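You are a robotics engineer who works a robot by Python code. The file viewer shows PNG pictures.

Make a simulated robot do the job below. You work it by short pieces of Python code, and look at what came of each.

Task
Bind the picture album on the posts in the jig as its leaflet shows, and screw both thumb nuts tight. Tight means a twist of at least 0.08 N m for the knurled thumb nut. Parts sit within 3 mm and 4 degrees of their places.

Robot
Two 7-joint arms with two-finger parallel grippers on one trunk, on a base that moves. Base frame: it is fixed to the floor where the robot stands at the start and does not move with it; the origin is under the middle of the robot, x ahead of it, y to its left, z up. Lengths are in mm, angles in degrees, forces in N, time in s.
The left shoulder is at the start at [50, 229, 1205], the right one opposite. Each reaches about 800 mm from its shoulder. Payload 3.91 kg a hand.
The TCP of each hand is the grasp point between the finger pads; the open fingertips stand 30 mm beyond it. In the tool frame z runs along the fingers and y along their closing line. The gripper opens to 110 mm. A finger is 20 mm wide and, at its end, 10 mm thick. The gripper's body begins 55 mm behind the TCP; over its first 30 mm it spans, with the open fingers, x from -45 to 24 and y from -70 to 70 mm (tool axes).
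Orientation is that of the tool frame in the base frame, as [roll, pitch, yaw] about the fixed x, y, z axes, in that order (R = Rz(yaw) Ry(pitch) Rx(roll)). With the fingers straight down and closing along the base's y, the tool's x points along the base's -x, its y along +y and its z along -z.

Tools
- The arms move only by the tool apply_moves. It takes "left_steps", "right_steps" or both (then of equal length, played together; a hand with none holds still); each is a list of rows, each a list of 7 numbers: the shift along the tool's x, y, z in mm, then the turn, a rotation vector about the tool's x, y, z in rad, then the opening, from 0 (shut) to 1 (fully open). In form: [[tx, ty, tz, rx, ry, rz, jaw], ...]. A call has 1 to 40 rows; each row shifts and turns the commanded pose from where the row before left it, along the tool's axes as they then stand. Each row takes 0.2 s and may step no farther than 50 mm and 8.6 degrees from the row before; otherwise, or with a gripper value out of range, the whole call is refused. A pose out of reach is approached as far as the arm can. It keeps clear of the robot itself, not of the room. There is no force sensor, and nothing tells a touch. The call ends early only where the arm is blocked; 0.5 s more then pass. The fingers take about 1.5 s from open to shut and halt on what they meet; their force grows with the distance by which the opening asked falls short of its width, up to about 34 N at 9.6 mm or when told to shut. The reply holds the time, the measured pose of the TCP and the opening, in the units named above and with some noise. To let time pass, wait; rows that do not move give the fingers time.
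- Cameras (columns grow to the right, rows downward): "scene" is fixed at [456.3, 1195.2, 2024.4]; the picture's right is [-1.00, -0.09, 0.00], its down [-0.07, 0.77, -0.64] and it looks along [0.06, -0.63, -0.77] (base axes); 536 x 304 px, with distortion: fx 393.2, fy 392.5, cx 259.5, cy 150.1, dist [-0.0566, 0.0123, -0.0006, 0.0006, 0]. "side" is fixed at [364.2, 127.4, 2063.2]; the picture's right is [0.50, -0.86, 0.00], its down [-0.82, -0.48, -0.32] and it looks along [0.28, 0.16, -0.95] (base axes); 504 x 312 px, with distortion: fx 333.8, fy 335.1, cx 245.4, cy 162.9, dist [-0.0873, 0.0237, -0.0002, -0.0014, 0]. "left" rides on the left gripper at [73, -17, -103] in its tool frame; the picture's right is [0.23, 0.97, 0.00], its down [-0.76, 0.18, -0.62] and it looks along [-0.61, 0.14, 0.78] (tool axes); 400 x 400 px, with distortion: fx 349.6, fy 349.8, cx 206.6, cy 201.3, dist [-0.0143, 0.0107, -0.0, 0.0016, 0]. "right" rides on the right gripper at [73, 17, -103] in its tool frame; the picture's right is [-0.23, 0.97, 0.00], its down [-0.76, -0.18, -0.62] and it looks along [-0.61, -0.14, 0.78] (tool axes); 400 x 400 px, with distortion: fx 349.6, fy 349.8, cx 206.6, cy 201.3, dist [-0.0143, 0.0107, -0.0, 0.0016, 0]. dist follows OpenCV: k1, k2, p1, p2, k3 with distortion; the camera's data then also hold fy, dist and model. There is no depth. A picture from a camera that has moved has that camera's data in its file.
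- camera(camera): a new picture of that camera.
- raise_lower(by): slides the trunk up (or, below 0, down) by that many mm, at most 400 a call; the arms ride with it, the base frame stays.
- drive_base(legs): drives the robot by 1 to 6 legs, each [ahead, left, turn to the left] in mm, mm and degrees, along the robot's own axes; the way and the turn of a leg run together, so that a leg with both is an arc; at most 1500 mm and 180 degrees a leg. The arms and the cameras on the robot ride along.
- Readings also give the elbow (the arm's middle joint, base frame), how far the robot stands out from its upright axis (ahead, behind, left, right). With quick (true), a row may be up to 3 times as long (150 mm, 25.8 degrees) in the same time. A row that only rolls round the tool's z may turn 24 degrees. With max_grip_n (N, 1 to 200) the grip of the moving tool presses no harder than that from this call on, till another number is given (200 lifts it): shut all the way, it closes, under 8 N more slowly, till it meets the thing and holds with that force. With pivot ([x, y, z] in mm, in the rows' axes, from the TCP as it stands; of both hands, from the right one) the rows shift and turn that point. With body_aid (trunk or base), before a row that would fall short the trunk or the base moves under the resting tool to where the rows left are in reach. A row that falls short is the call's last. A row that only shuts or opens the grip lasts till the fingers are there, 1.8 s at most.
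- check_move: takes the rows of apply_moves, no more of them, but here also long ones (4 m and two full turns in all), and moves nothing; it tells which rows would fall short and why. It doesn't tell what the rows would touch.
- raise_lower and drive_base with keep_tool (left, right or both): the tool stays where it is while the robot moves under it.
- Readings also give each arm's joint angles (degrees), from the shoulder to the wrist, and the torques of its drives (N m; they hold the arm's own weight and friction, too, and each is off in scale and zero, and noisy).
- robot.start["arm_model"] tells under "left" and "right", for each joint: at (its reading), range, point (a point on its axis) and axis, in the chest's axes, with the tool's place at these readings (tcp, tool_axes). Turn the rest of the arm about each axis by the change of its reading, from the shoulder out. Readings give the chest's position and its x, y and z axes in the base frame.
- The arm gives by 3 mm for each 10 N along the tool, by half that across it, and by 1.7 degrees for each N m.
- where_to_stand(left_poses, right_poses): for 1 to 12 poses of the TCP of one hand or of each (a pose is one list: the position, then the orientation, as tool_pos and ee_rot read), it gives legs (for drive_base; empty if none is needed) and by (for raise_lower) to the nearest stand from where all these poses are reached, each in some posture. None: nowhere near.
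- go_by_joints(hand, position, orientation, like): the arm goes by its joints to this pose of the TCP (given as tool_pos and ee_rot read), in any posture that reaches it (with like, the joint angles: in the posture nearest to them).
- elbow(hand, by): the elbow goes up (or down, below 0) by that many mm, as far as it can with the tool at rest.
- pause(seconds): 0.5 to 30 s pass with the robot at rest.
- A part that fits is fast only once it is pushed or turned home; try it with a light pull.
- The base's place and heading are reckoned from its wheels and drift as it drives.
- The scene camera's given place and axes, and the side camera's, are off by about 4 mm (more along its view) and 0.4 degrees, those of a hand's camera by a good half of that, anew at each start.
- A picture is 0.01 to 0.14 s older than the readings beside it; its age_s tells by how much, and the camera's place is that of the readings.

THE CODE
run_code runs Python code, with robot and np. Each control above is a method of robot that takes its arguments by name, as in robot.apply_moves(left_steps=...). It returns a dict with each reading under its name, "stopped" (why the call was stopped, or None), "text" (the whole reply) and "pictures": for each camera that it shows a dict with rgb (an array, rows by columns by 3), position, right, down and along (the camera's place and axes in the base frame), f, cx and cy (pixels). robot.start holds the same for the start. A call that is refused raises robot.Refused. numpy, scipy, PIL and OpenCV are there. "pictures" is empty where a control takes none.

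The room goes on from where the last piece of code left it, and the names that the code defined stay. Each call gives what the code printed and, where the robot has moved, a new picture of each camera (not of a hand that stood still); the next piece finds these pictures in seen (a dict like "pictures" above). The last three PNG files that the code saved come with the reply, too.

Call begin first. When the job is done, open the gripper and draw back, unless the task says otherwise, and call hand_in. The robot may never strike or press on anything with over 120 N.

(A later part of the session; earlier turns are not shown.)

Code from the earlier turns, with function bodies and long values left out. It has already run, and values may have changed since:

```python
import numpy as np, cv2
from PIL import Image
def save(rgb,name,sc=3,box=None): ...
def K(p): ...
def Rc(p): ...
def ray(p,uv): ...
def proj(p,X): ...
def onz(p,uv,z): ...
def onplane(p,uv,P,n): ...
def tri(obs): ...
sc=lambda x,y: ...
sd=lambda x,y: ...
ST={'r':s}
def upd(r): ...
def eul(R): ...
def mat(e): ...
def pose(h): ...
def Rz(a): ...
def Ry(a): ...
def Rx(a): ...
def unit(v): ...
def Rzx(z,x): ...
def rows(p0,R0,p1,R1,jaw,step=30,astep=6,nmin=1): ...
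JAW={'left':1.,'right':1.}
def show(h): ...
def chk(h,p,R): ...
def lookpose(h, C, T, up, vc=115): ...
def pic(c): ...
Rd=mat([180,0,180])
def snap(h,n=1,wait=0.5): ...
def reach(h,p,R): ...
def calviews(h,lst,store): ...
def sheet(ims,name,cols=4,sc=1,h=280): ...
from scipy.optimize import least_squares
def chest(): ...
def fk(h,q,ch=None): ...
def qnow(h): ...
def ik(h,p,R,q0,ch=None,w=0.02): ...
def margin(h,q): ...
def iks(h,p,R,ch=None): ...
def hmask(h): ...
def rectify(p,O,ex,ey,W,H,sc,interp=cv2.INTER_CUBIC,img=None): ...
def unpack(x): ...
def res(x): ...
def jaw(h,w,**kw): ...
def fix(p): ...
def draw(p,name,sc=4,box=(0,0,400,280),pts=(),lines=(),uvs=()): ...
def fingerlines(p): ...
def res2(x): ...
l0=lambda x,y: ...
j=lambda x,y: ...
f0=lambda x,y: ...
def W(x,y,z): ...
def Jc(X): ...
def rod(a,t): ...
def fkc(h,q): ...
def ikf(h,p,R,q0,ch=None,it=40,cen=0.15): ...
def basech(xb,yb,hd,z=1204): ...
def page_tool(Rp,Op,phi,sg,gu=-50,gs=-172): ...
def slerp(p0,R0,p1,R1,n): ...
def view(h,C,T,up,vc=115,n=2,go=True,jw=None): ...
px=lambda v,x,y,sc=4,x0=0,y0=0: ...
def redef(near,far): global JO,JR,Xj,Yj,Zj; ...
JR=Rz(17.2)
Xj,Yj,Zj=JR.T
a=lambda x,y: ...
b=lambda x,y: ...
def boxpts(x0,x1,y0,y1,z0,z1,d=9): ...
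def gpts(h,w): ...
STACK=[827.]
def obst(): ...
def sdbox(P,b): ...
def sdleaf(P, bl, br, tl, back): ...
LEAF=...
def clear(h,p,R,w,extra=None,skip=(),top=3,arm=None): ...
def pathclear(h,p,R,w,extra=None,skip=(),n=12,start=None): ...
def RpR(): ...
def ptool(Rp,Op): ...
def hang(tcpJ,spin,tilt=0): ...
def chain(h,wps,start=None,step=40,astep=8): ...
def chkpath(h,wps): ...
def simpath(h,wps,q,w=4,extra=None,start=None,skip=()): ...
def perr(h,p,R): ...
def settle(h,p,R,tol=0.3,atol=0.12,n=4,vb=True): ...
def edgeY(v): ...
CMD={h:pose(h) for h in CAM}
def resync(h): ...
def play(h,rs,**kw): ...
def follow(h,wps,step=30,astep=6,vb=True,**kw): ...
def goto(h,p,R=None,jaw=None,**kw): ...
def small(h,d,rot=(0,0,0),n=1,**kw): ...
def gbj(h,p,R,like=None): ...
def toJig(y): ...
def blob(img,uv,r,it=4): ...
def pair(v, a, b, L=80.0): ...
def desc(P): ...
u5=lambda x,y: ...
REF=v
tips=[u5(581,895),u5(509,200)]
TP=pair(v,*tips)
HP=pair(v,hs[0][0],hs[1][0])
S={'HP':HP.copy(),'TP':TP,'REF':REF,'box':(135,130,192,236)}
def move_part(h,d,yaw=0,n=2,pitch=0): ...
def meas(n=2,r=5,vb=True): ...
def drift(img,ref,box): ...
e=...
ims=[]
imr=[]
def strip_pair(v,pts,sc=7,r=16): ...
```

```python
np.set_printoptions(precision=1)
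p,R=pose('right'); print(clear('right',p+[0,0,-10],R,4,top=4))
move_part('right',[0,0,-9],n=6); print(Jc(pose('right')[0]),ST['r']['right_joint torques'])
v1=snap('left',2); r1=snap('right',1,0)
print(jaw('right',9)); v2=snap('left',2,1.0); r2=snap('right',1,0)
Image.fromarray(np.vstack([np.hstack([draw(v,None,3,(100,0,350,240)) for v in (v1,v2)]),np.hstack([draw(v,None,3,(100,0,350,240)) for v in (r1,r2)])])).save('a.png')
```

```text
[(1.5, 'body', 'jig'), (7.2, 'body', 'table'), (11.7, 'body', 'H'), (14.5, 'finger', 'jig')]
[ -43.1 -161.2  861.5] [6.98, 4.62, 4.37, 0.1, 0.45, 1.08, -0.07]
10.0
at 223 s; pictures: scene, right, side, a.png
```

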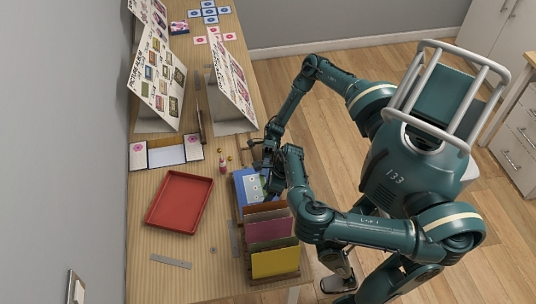

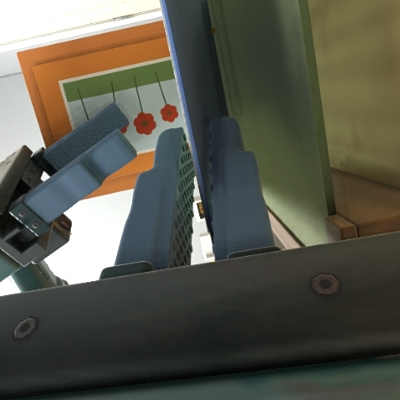

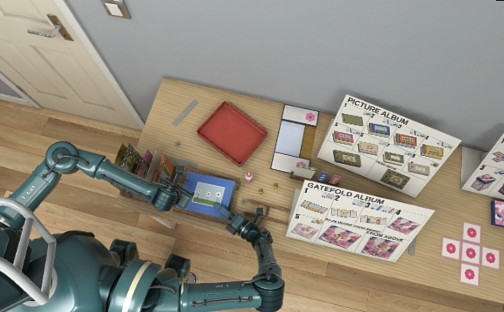

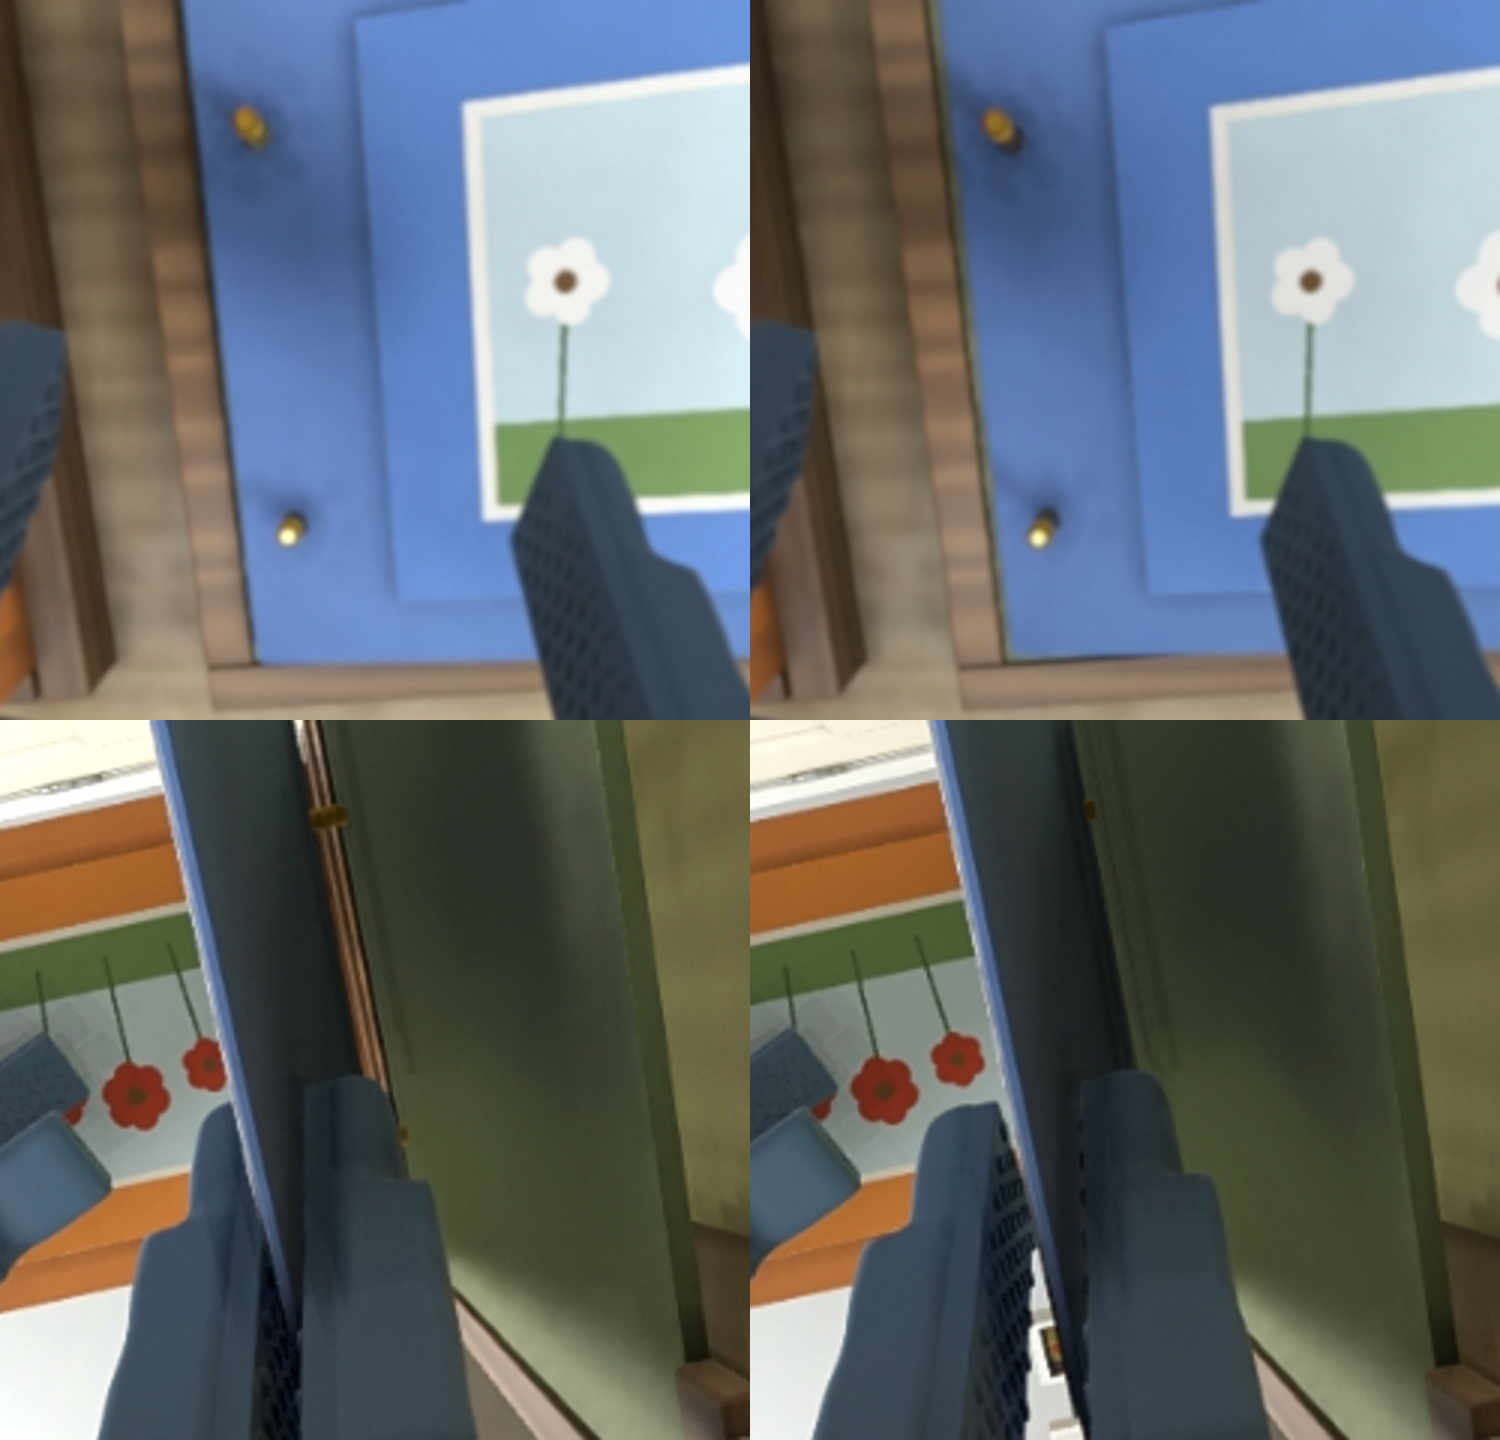

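```python
_ob=obst
def obst():
    o=_ob(); o['jig']=(-87,87,-198,25,800,827.5); o['stack']=(-75,75,-186,14,800,STACK[0]); return o
def ramp(h,w,n=8):
    a=JAW[h]; JAW[h]=w/110.
    return play(h,[[0,0,0,0,0,0,float(a+(JAW[h]-a)*(i+1)/n)] for i in range(n)])
p,R=pose('right'); print(clear('right',p,R,31,top=4)); print(pathclear('right',p+JR@np.array([-20,-65,1.]),R,31))
ramp('right',31,5); print(ST['r']['right_gripper_width'])
r1=snap('right',1)
small('right',(-11,-36,0),n=9); r2=snap('right',1)
small('right',(-9,-29,1),n=12); r3=snap('right',1); v=snap('left',2,0)
Image.fromarray(np.hstack([draw(x,None,2,(100,0,380,280)) for x in (r1,r2,r3)])).save('a.png'); draw(v,'b.png',3,(100,0,400,280))
```

```text
[(3.0, 'finger', 'jig'), (3.5, 'finger', 'stack'), (8.1, 'body', 'jig'), (9.1, 'body', 'table')]
[(3.1, 'finger', 'jig'), (3.6, 'finger', 'stack'), (9.2, 'body', 'table')]
31.4
at 231 s; pictures: scene, right, side, a.png, b.png
```

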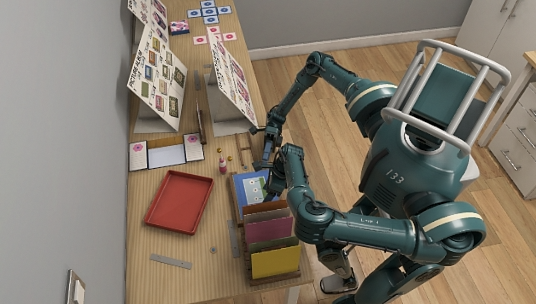

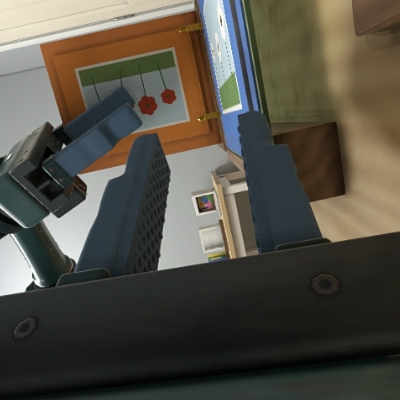

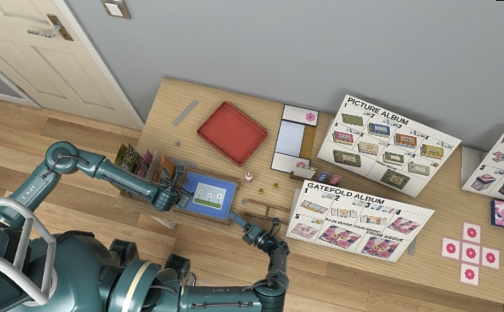

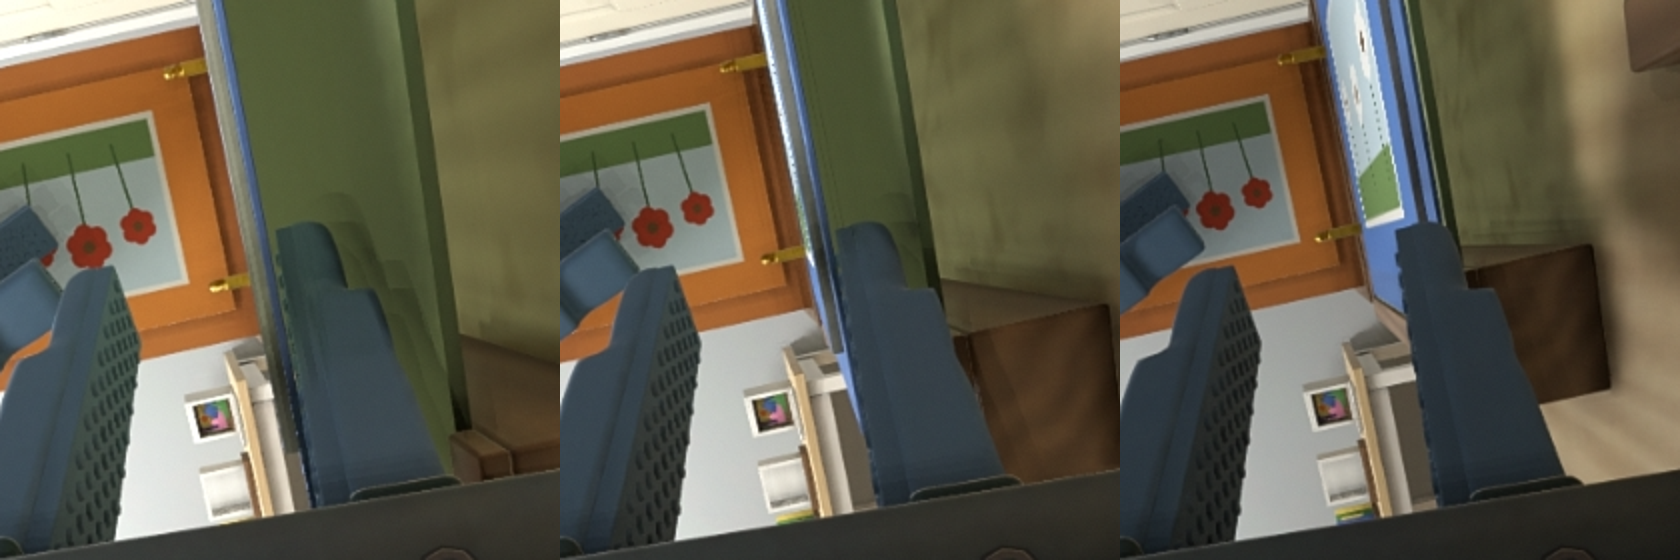

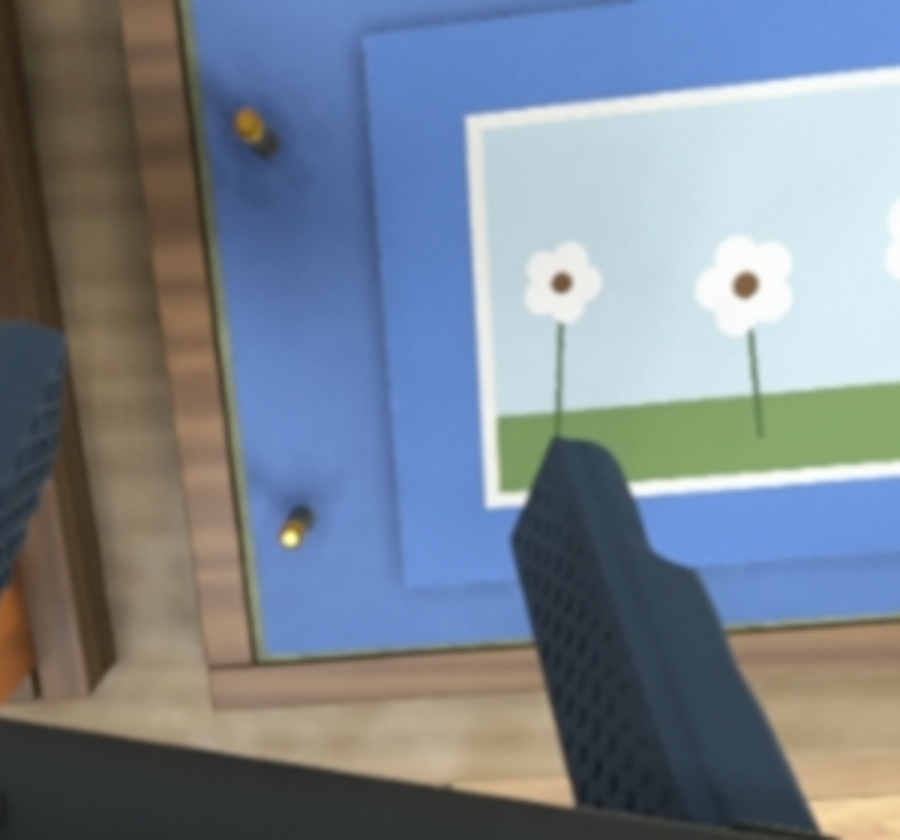

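```python
STACK[0]=831.
def safe(h,wps,w=None,extra=None,skip=(),mc=8,**kw):
    w=JAW[h]*110 if w is None else w; st=CMD[h]; worst=(99,)
    for p,R in wps:
        c=pathclear(h,p,R,w,extra,skip,10,st)[0]; st=(np.array(p,float),R); worst=min(worst,c)
    if worst[0]<mc: raise RuntimeError(f'too close {worst}')
    t=chkpath(h,wps)
    if 'every row' not in t: raise RuntimeError(t[:330])
    r=follow(h,wps,**kw)
    if r.get('off'): raise RuntimeError('move fell short or was stopped')
    return r
p,R=CMD['left']; safe('left',[(p+JR@np.array([0,-5,140.]),R),(W(-30,60,1130),JR@Rz(-170)@Rd),(W(-60,280,1170),JR@Rz(-110)@Rd)],mc=5)
safe('right',[ptool(JR@Rx(-8),W(-18,-65,900)),hang((-45,-200,1000),-180,60),hang((-20,-190,1080),-180,30),(W(-20,-180,1170),JR@Rz(-180)@Rd)],mc=4)
print(ST['r']['stands out'],Jc(chest()[0]))
```

```text
left J [ -59.8  278.6 1170.6] err [ 0.2 -1.4  0.6] ang [0.09, -0.03, -0.2] w 70.1 q [ 109.   40.  -82.  117.  113. -102.  -30.]
right J [ -18.1 -180.4 1168.2] err [ 1.9 -0.4 -1.8] ang [-0.0, 0.2, 0.1] w 31.4 q [ 97.  67. -70. 108. -78. 114.  44.]
[497.0, 295.0, 476.0, 574.0] [-413.7  149.1 1206.6]
at 240 s; pictures: scene, right, left, side
```

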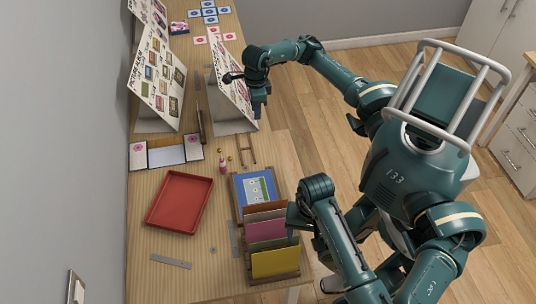

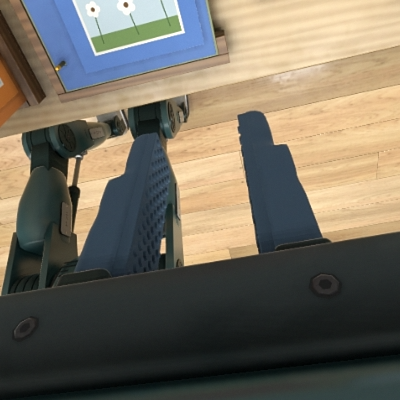

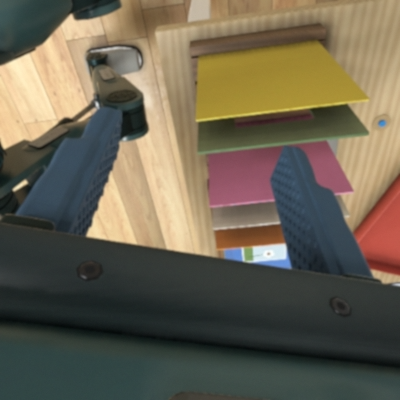

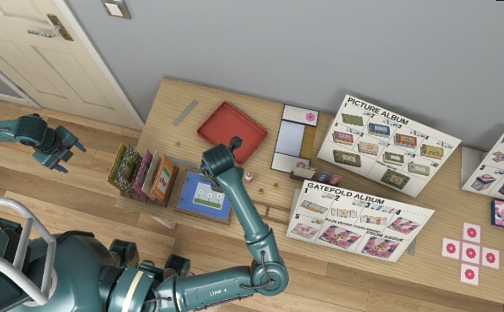

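```python
def drive(legs):
    old=chest(); rel={h:(old[1].T@(CMD[h][0]-old[0]),old[1].T@CMD[h][1]) for h in CMD}
    r=upd(robot.drive_base(legs=legs)); upd(robot.pause(seconds=0.5))
    for h in CMD: resync(h)
    c=chest(); print('base',Jc(c[0]),'heading',round(eul(JR.T@c[1])[2],1),r['stopped']); return r
drive([[0,-930,0]])
def view(h,C,T,up,vc=115,n=2,mc=15):
    p,R=lookpose(h,np.array(C,float),T,up,vc); safe(h,[(p,R)],mc=mc); return fix(snap(h,n))
jaw('right',110)
S1=view('right',W(60,-980,1260),W(90,-870,800),Xj)
S2=view('right',W(130,-1080,1130),W(100,-850,850),Xj+Yj)
draw(S1,'a.png'); draw(S2,'b.png')
```

```text
base [-416.7 -782.1 1206.7] heading -0.0 None
right J [  41.3 -950.6 1138.3] err [-2.1 -0.1  1.1] ang [0.12, 0.12, -0.01] w 109.9 q [  92.   55.  -74.  122. -101.   82.   58.]
right J [   97.1 -1012.   1027.9] err [-2.9  1.1  2.1] ang [0.23, -0.07, 0.31] w 109.9 q [ 61.  64. -65.  94. -56.  53. -33.]
at 255 s; pictures: scene, right, left, side, a.png, b.png
```

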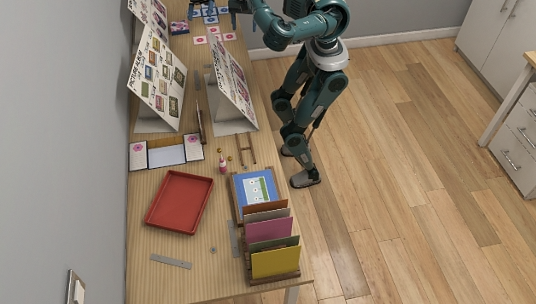

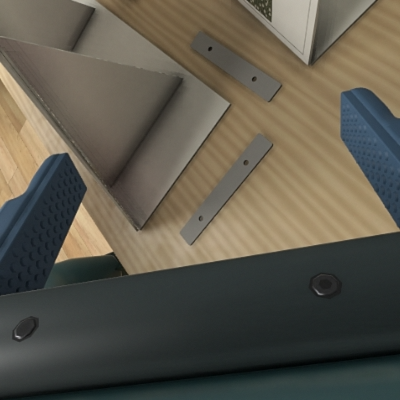

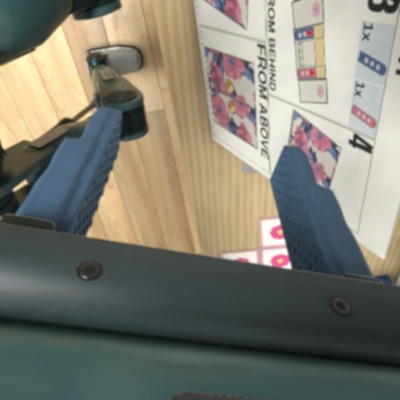

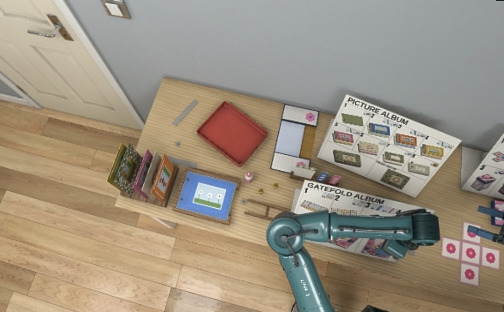

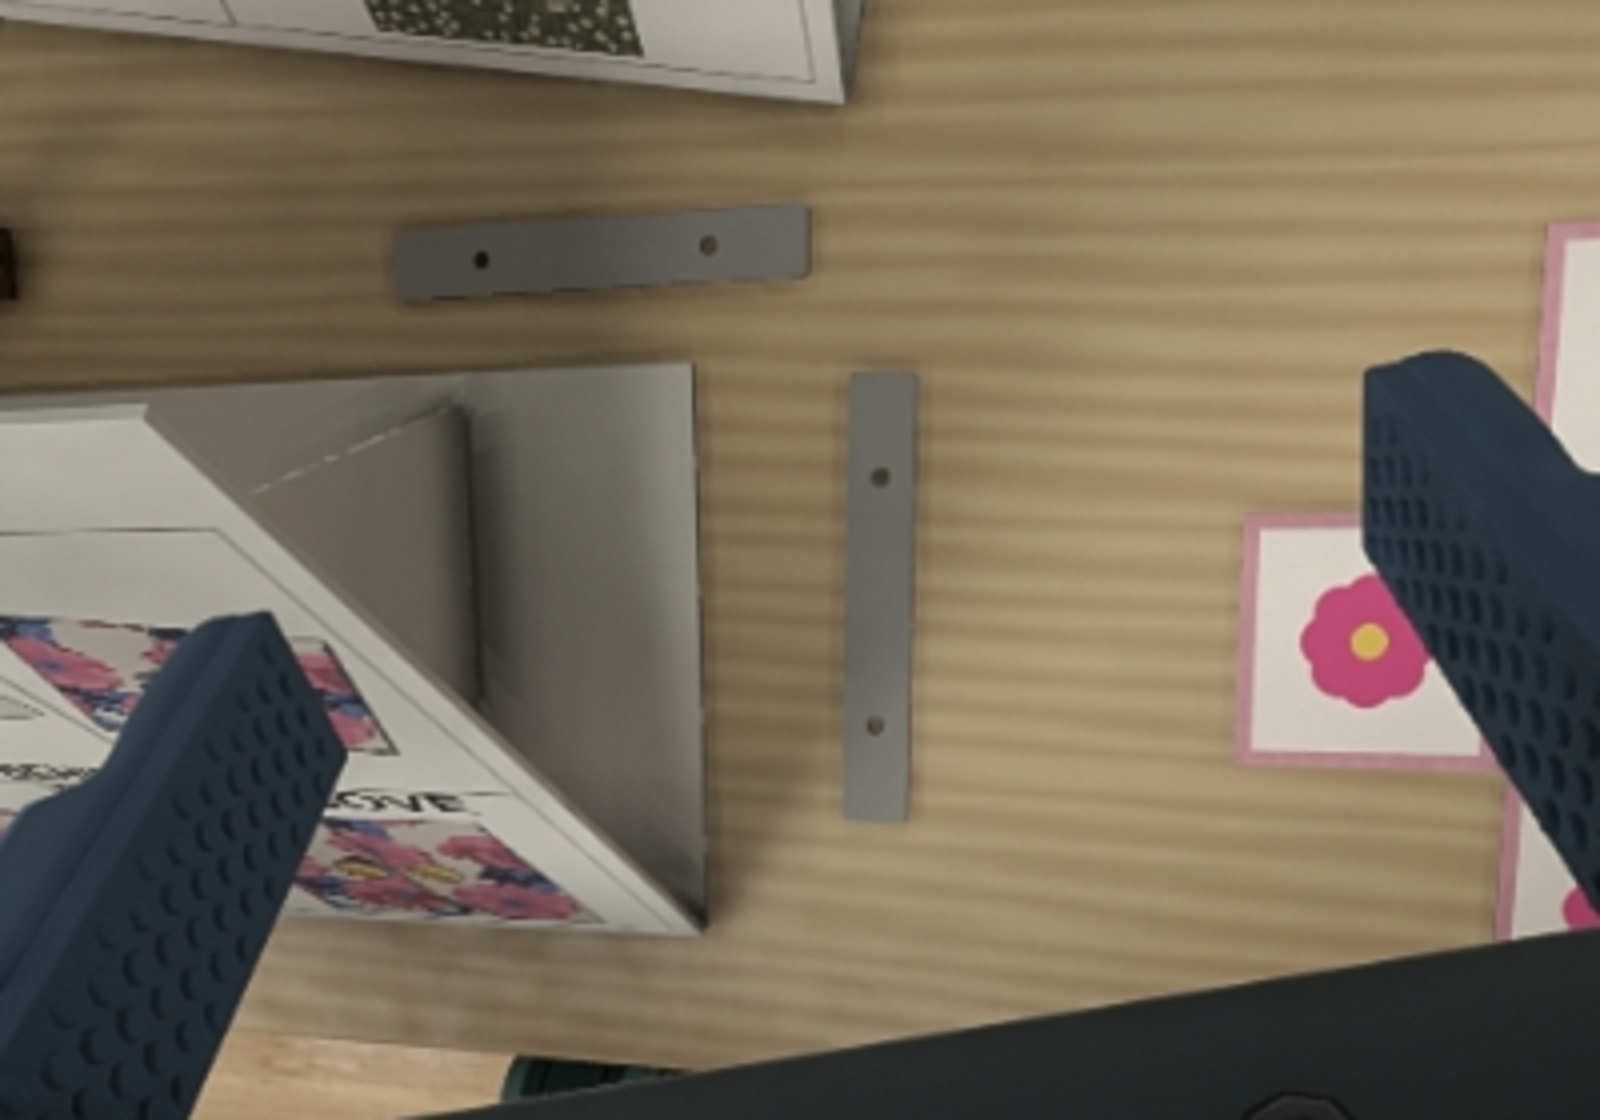

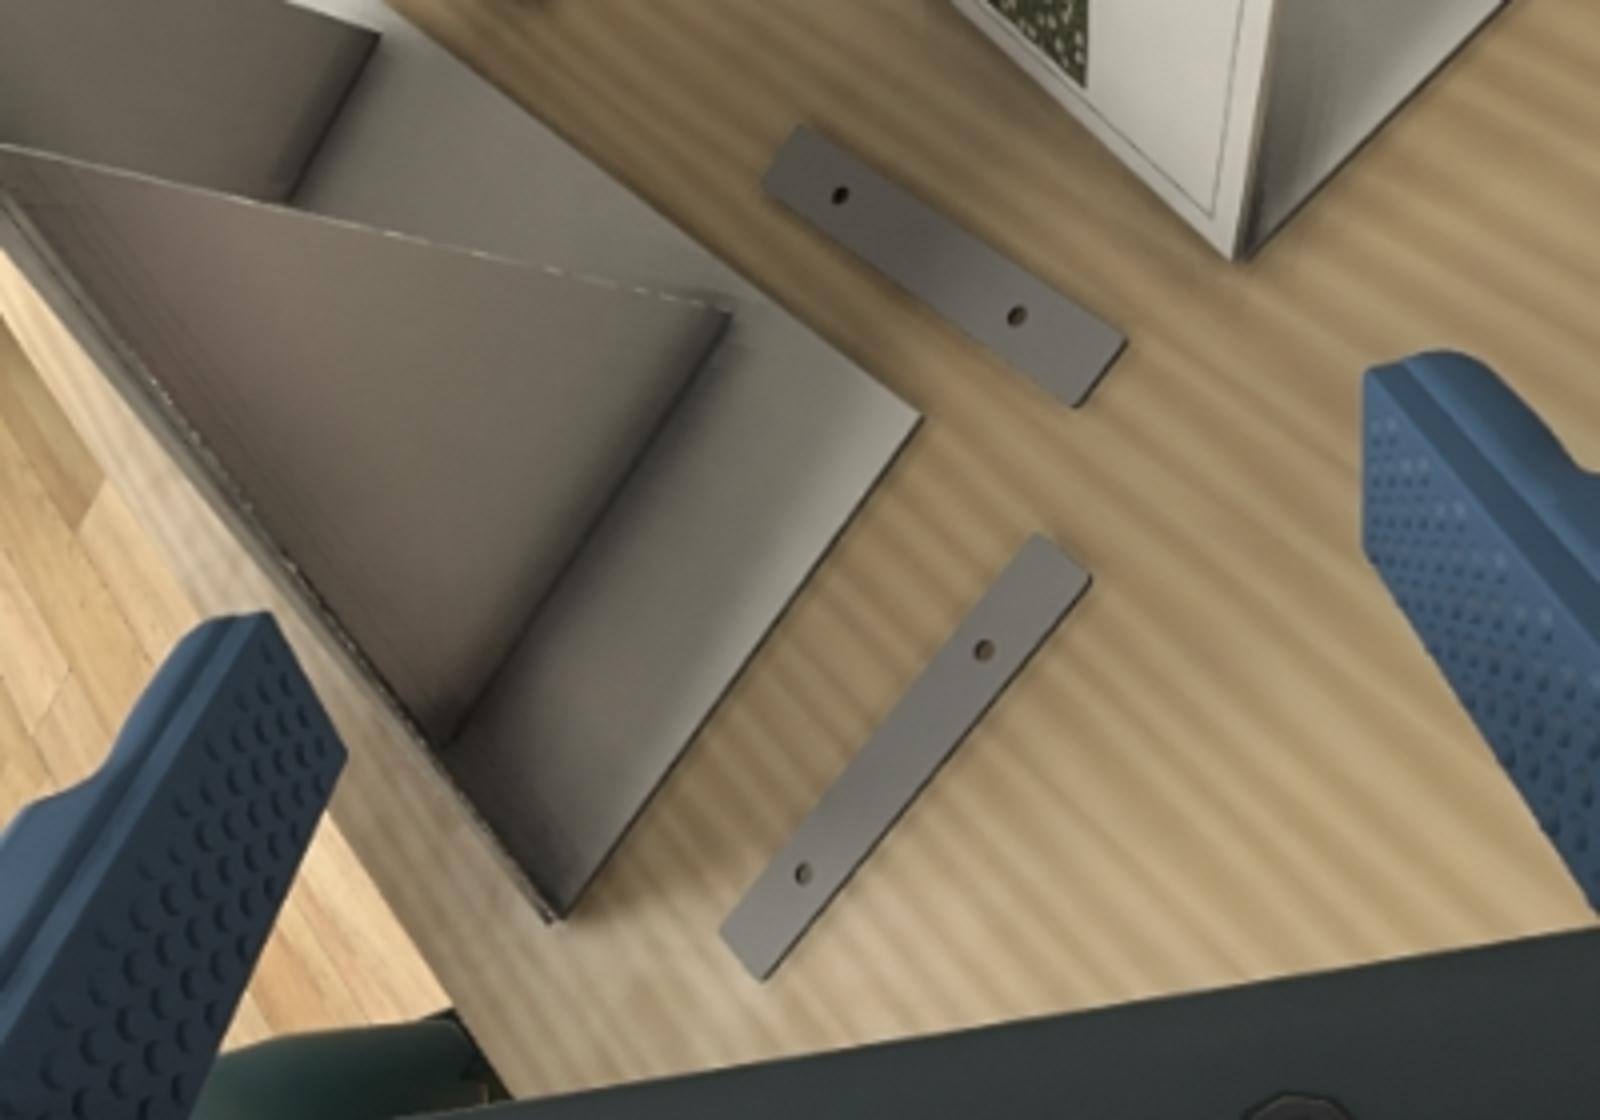

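```python
SV={}
for n,a,b in [('D far',(880,477),(984,650)),('D near',(875,725),(803,873)),('C right',(708,245),(1017,315)),('C left',(481,260),(840,195)),('base rear',(692,363),(921,414)),('gate BR',(703,935),(552,922)),('leaf2 BR',(844,103),(1234,262)),('strut',(465,405),(731,315)),
  ('Dc1',(851,374),(1040,533)),('Dc2',(917,374),(1091,575)),('Dc3',(843,819),(721,935)),('Dc4',(906,822),(763,977))]:
    X,e=tri([px(S1,*a),px(S2,*b)]); SV[n]=X; print(n,Jc(X),e)
print('gate TR',Jc(onplane(*px(S1,147,404),SV['gate BR'],unit(JR@np.array([0,1.,0])))))
print(Jc(pair(S1,px(S1,875,725)[1],px(S1,880,477)[1])),Jc(pair(S2,px(S2,803,873)[1],px(S2,984,650)[1])))
```

```text
D far [  83.9 -888.8  798.1] [0. 0.]
D near [   3.3 -887.8  799.1] [0.1 0.1]
C right [ 158.4 -831.4  798.1] [0. 0.]
C left [ 157.7 -751.   798.5] [0.1 0.1]
base rear [ 121.7 -825.5  798.8] [0.2 0.2]
gate BR [ -72.4 -826.   798.6] [0.3 0.3]
leaf2 BR [ 197.9 -876.8  799. ] [0. 0.]
strut [ 110.  -744.8  802. ] [0. 0.]
Dc1 [ 116.8 -878.5  795.3] [0. 0.]
Dc2 [ 116.2 -900.4  798.4] [0.5 0.5]
Dc3 [ -30.1 -876.4  795.3] [0.6 0.6]
Dc4 [ -28.9 -897.5  796.2] [0.8 0.8]
gate TR [  80.8 -826.  1062.1]
[[   3.7 -888.4  802.1]
 [  83.7 -889.6  802.1]] [[   4.5 -889.8  802.4]
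 [  84.5 -891.3  802.4]]
at 255 s; pictures: none, as the robot has not moved
```

```python
LEAF['gate']=[(-72,-412,799),(-72,-826,799),(80,-412,1062),194]
LEAF['leaf2']=[(266,-462,799),(198,-877,799),(416,-487,1060),190]
Rv=JR@Rz(-180-0.8)@Rd
jaw('right',38)
safe('right',[(W(44,-940,960),Rv),(W(44,-930,870),Rv)],mc=15)
safe('right',[(W(44,-890,860),Rv)],mc=5,step=10)
def stripmeas(h,guess,n=2):
    v=fix(snap(h,n)); U=proj(v,guess); hs=[blob(v['rgb'],uv,2.9*350/((g-v['position'])@v['along'])) for uv,g in zip(U,guess)]
    P=pair(v,hs[0][0],hs[1][0]); return v,hs,P
v,hs,P=stripmeas('right',np.array([W(4,-889,801),W(84,-890,801)])); print(desc(P),hs)
draw(v,'a.png',uvs=[h[0] for h in hs])
```

```text
right J [  43.  -930.6  871.5] err [-1.  -0.6  1.5] ang [-0.2, -0.2, 0.1] w 37.8 q [  73.   36.  -93.   95. -106.   78.   62.]
right J [  41.5 -891.3  861. ] err [-2.5 -1.3  1. ] ang [-0.2, -0.2, 0.1] w 37.8 q [  72.   29.  -94.   92. -107.   78.   65.]
[  44.2 -890.   803.5   -1. ] [(array([216.9, 180.8]), np.float64(4.910716140166857)), (array([176.8,  22.7]), np.float64(7.630669462348198))]
at 262 s; pictures: scene, right, side, a.png
```

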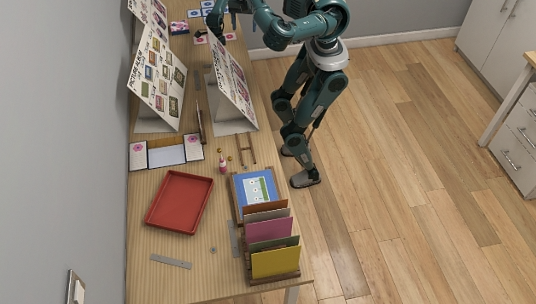

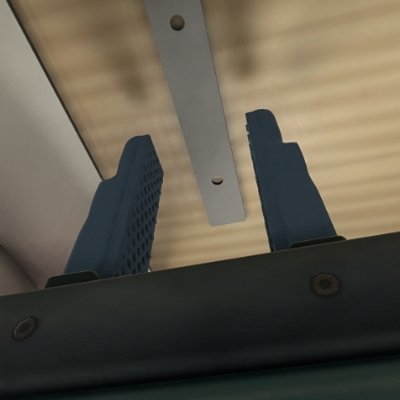

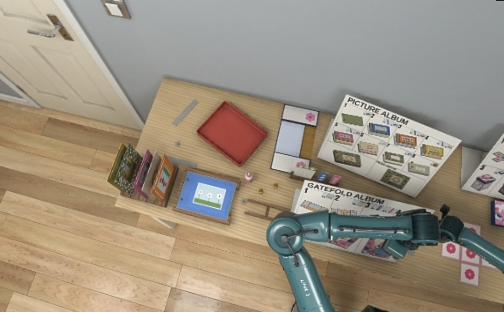

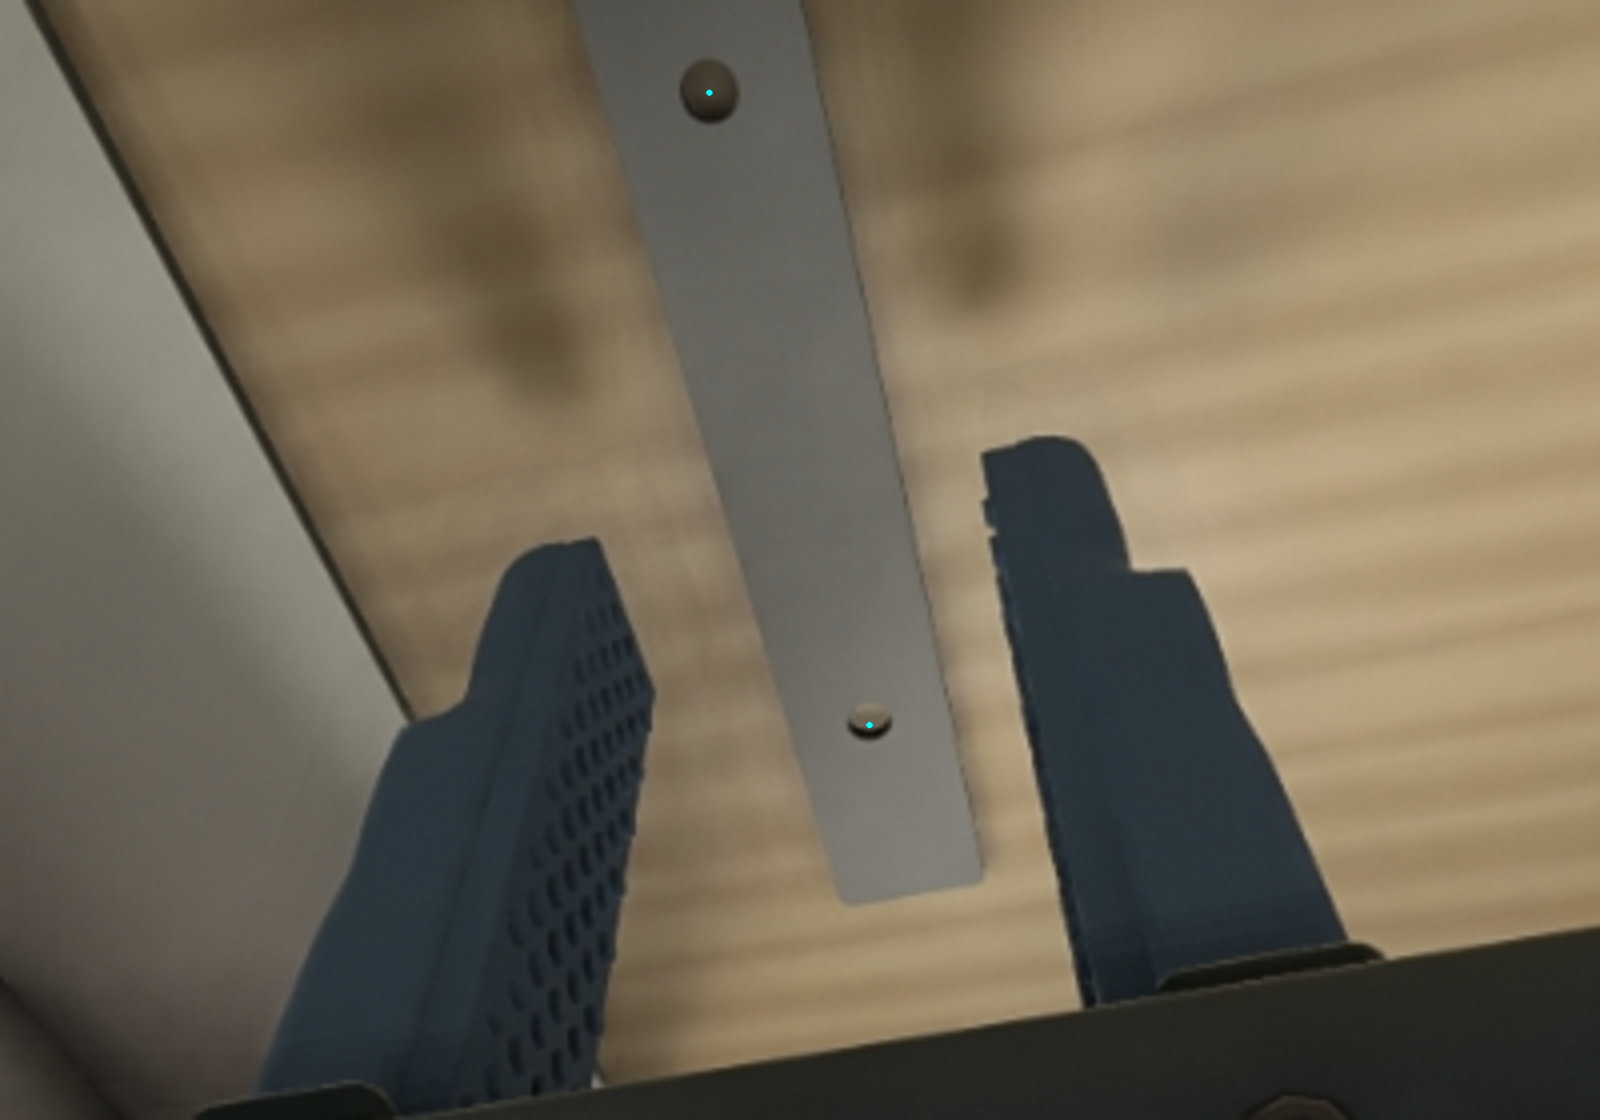

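```python
def hole(v,X,r0=2.9,R=None):
    # fit the rim of a hole in a horizontal plane through X; returns pixel of its centre
    X=np.array(X,float); sc=8; N=120
    for it in range(2):
        O=X-Xj*N/2/sc-Yj*N/2/sc
        im=rectify(v,O,Xj,Yj,N,N,sc,img=np.asarray(v['rgb'],np.float32)); c=np.array([N/2,N/2.]); yy,xx=np.mgrid[:N,:N]
        if it==0:
            d=np.hypot(xx-c[0],yy-c[1])/sc; bg=np.median(im[(d>5)&(d<7)],axis=0); df=np.linalg.norm(im-bg,axis=2); df=np.minimum(df,np.percentile(df[d<7],88))
            k=(np.hypot(*np.mgrid[-30:31,-30:31])<r0*sc).astype(np.float32); m=cv2.filter2D(df.astype(np.float32),-1,k)*(d<4.5); j,i=np.unravel_index(m.argmax(),m.shape)
            X=O+Xj*i/sc+Yj*j/sc
    rr=np.arange(1.2,5.6,.05); pts=[]
    for a in np.linspace(0,2*np.pi,48,endpoint=False):
        pr=cv2.remap(im,(c[0]+rr*sc*np.cos(a)).astype(np.float32)[None],(c[1]+rr*sc*np.sin(a)).astype(np.float32)[None],cv2.INTER_LINEAR)[0]
        df=np.linalg.norm(pr-pr[(rr>4.6)].mean(0),axis=1); top=df[(rr>r0-1.0)&(rr<r0+.8)].max()
        if top<6: continue
        idx=np.where((df>top/2)&(rr<4.5))[0]
        if len(idx): pts.append(rr[idx[-1]]*np.array([np.cos(a),np.sin(a)]))
    pts=np.array(pts); f=least_squares(lambda x:np.linalg.norm(pts-x[:2],axis=1)-x[2],[0,0,r0],loss='cauchy',f_scale=.1)
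    return proj(v,X+Xj*f.x[0]+Yj*f.x[1])[0],f.x[2],np.median(np.abs(f.fun))
def stripmeas(h,guess,n=2,v=None):
    if v is None: v=fix(snap(h,n))
    P=np.array(guess)
    for it in range(2):
        hs=[hole(v,g) for g in P]; P=pair(v,hs[0][0],hs[1][0])
    return v,hs,P
v,hs,P=stripmeas('right',P,v=v); print(desc(P),hs)
ramp('right',33,2)
c=desc(P); goto('right',W(c[0],c[1]+0.5,838),JR@Rz(-180+c[3])@Rd,step=6)
def intool(v,P): return (P-v['tp'])@v['tR']
g=P
for k in range(8):
    small('right',(0,0,-1.2)); v,hs,g=stripmeas('right',g,1)
    print(round(CMD['right'][0][2],1),round(pose('right')[0][2],1),'strip z in tool',round(intool(v,g).mean(0)[2],2),ST['r']['right_joint torques'])
    if intool(v,g).mean(0)[2]<28.3: break
```

```text
[  44.2 -890.   802.5   -0.9] [(array([216.9, 179.9]), np.float64(2.999908979628495), np.float64(0.051475564217094316)), (array([176.9,  22.4]), np.float64(2.9573044216684194), np.float64(0.02019117429810624))]
right J [  43.  -890.3  838.1] err [-1.2 -0.8  0.1] ang [-0.2, -0.2, 0.24] w 33.3 q [  70.   28.  -94.   89. -108.   76.   64.]
836.8 837.4 strip z in tool 35.64 [14.61, -0.52, 6.09, 1.28, -0.04, 0.01, -0.01]
835.6 836.8 strip z in tool 34.51 [14.22, 0.18, 6.21, 1.68, -0.05, 0.0, -0.02]
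834.4 834.6 strip z in tool 31.58 [14.54, -0.83, 6.36, 1.26, -0.05, 0.04, 0.08]
833.2 834.0 strip z in tool 30.79 [14.4, -0.08, 6.6, 1.02, -0.08, 0.04, 0.07]
832.0 831.5 strip z in tool 28.54 [14.46, -0.44, 6.15, 1.43, -0.05, 0.04, -0.05]
830.8 831.2 strip z in tool 28.89 [14.33, -0.47, 6.25, 1.69, -0.04, 0.04, 0.01]
829.6 830.2 strip z in tool 27.13 [14.51, -0.33, 5.99, 1.12, -0.11, 0.03, 0.01]
at 271 s; pictures: scene, right, side
```

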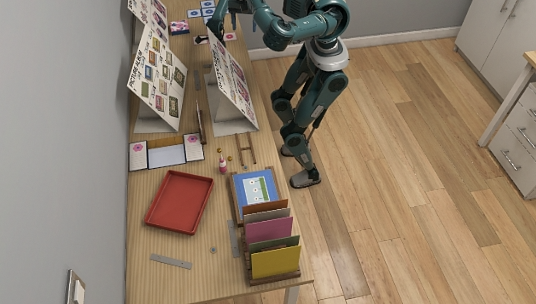

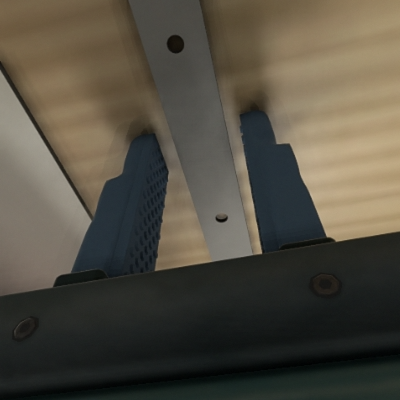

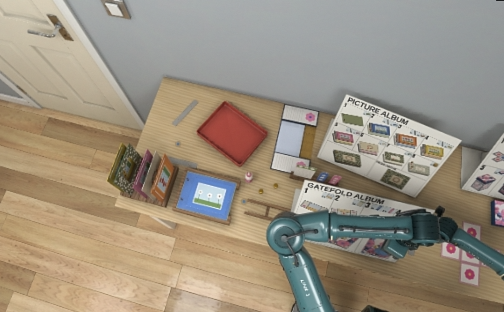

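```python
for k in range(2):
    small('right',(0,0,-1.0)); v,hs,g=stripmeas('right',g,2)
    print(round(CMD['right'][0][2],1),round(pose('right')[0][2],1),intool(v,g).round(2).tolist(),ST['r']['right_joint torques'])
```

```text
828.6 830.5 [[-40.1, 0.45, 28.31], [39.9, 0.71, 28.73]] [13.51, -0.26, 5.97, 1.64, 0.2, 0.03, -0.02]
827.6 830.4 [[-40.01, 0.49, 28.36], [39.99, 0.76, 28.5]] [11.93, -0.07, 5.0, 0.77, 0.06, -0.08, -0.01]
at 273 s; pictures: scene, side
```

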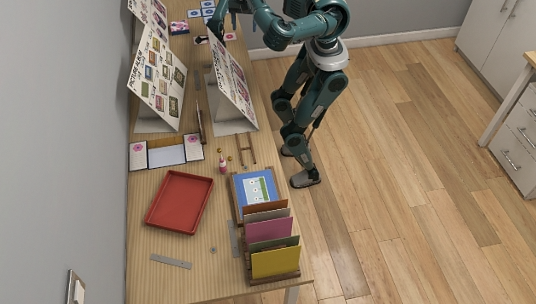

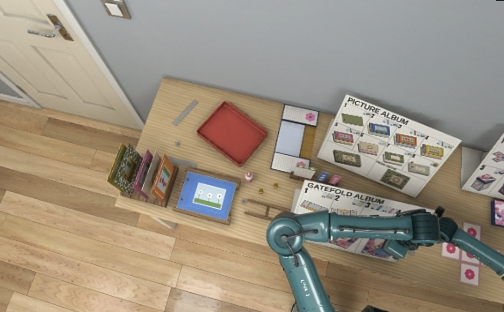

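```python
small('right',(0,0,1.0))
print(jaw('right',0,max_grip_n=15)); upd(robot.pause(seconds=0.7)); print(ST['r']['right_gripper_width'])
v,hs,g=stripmeas('right',g,2); print(intool(v,g).round(2).tolist()); GT=intool(v,g)
small('right',(0,0,12),n=6); upd(robot.pause(seconds=0.5)); p,R=pose('right')
v,hs,g=stripmeas('right',GT@R.T+p,2); print(intool(v,g).round(2).tolist(),hs,ST['r']['right_gripper_width']); draw(v,'a.png',uvs=[h[0] for h in hs])
```

```text
21.3
21.3
[[-38.26, 1.45, 21.94], [41.72, -0.33, 22.09]]
[[-35.92, -5.71, 16.99], [43.9, -0.42, 17.12]] [(array([212.5, 231. ]), np.float64(4.971292822380561), np.float64(0.0986326202860841)), (array([173.1,  42.4]), np.float64(2.597289546771261), np.float64(0.005322581308566887))] 21.3
at 278 s; pictures: scene, right, side, a.png
```

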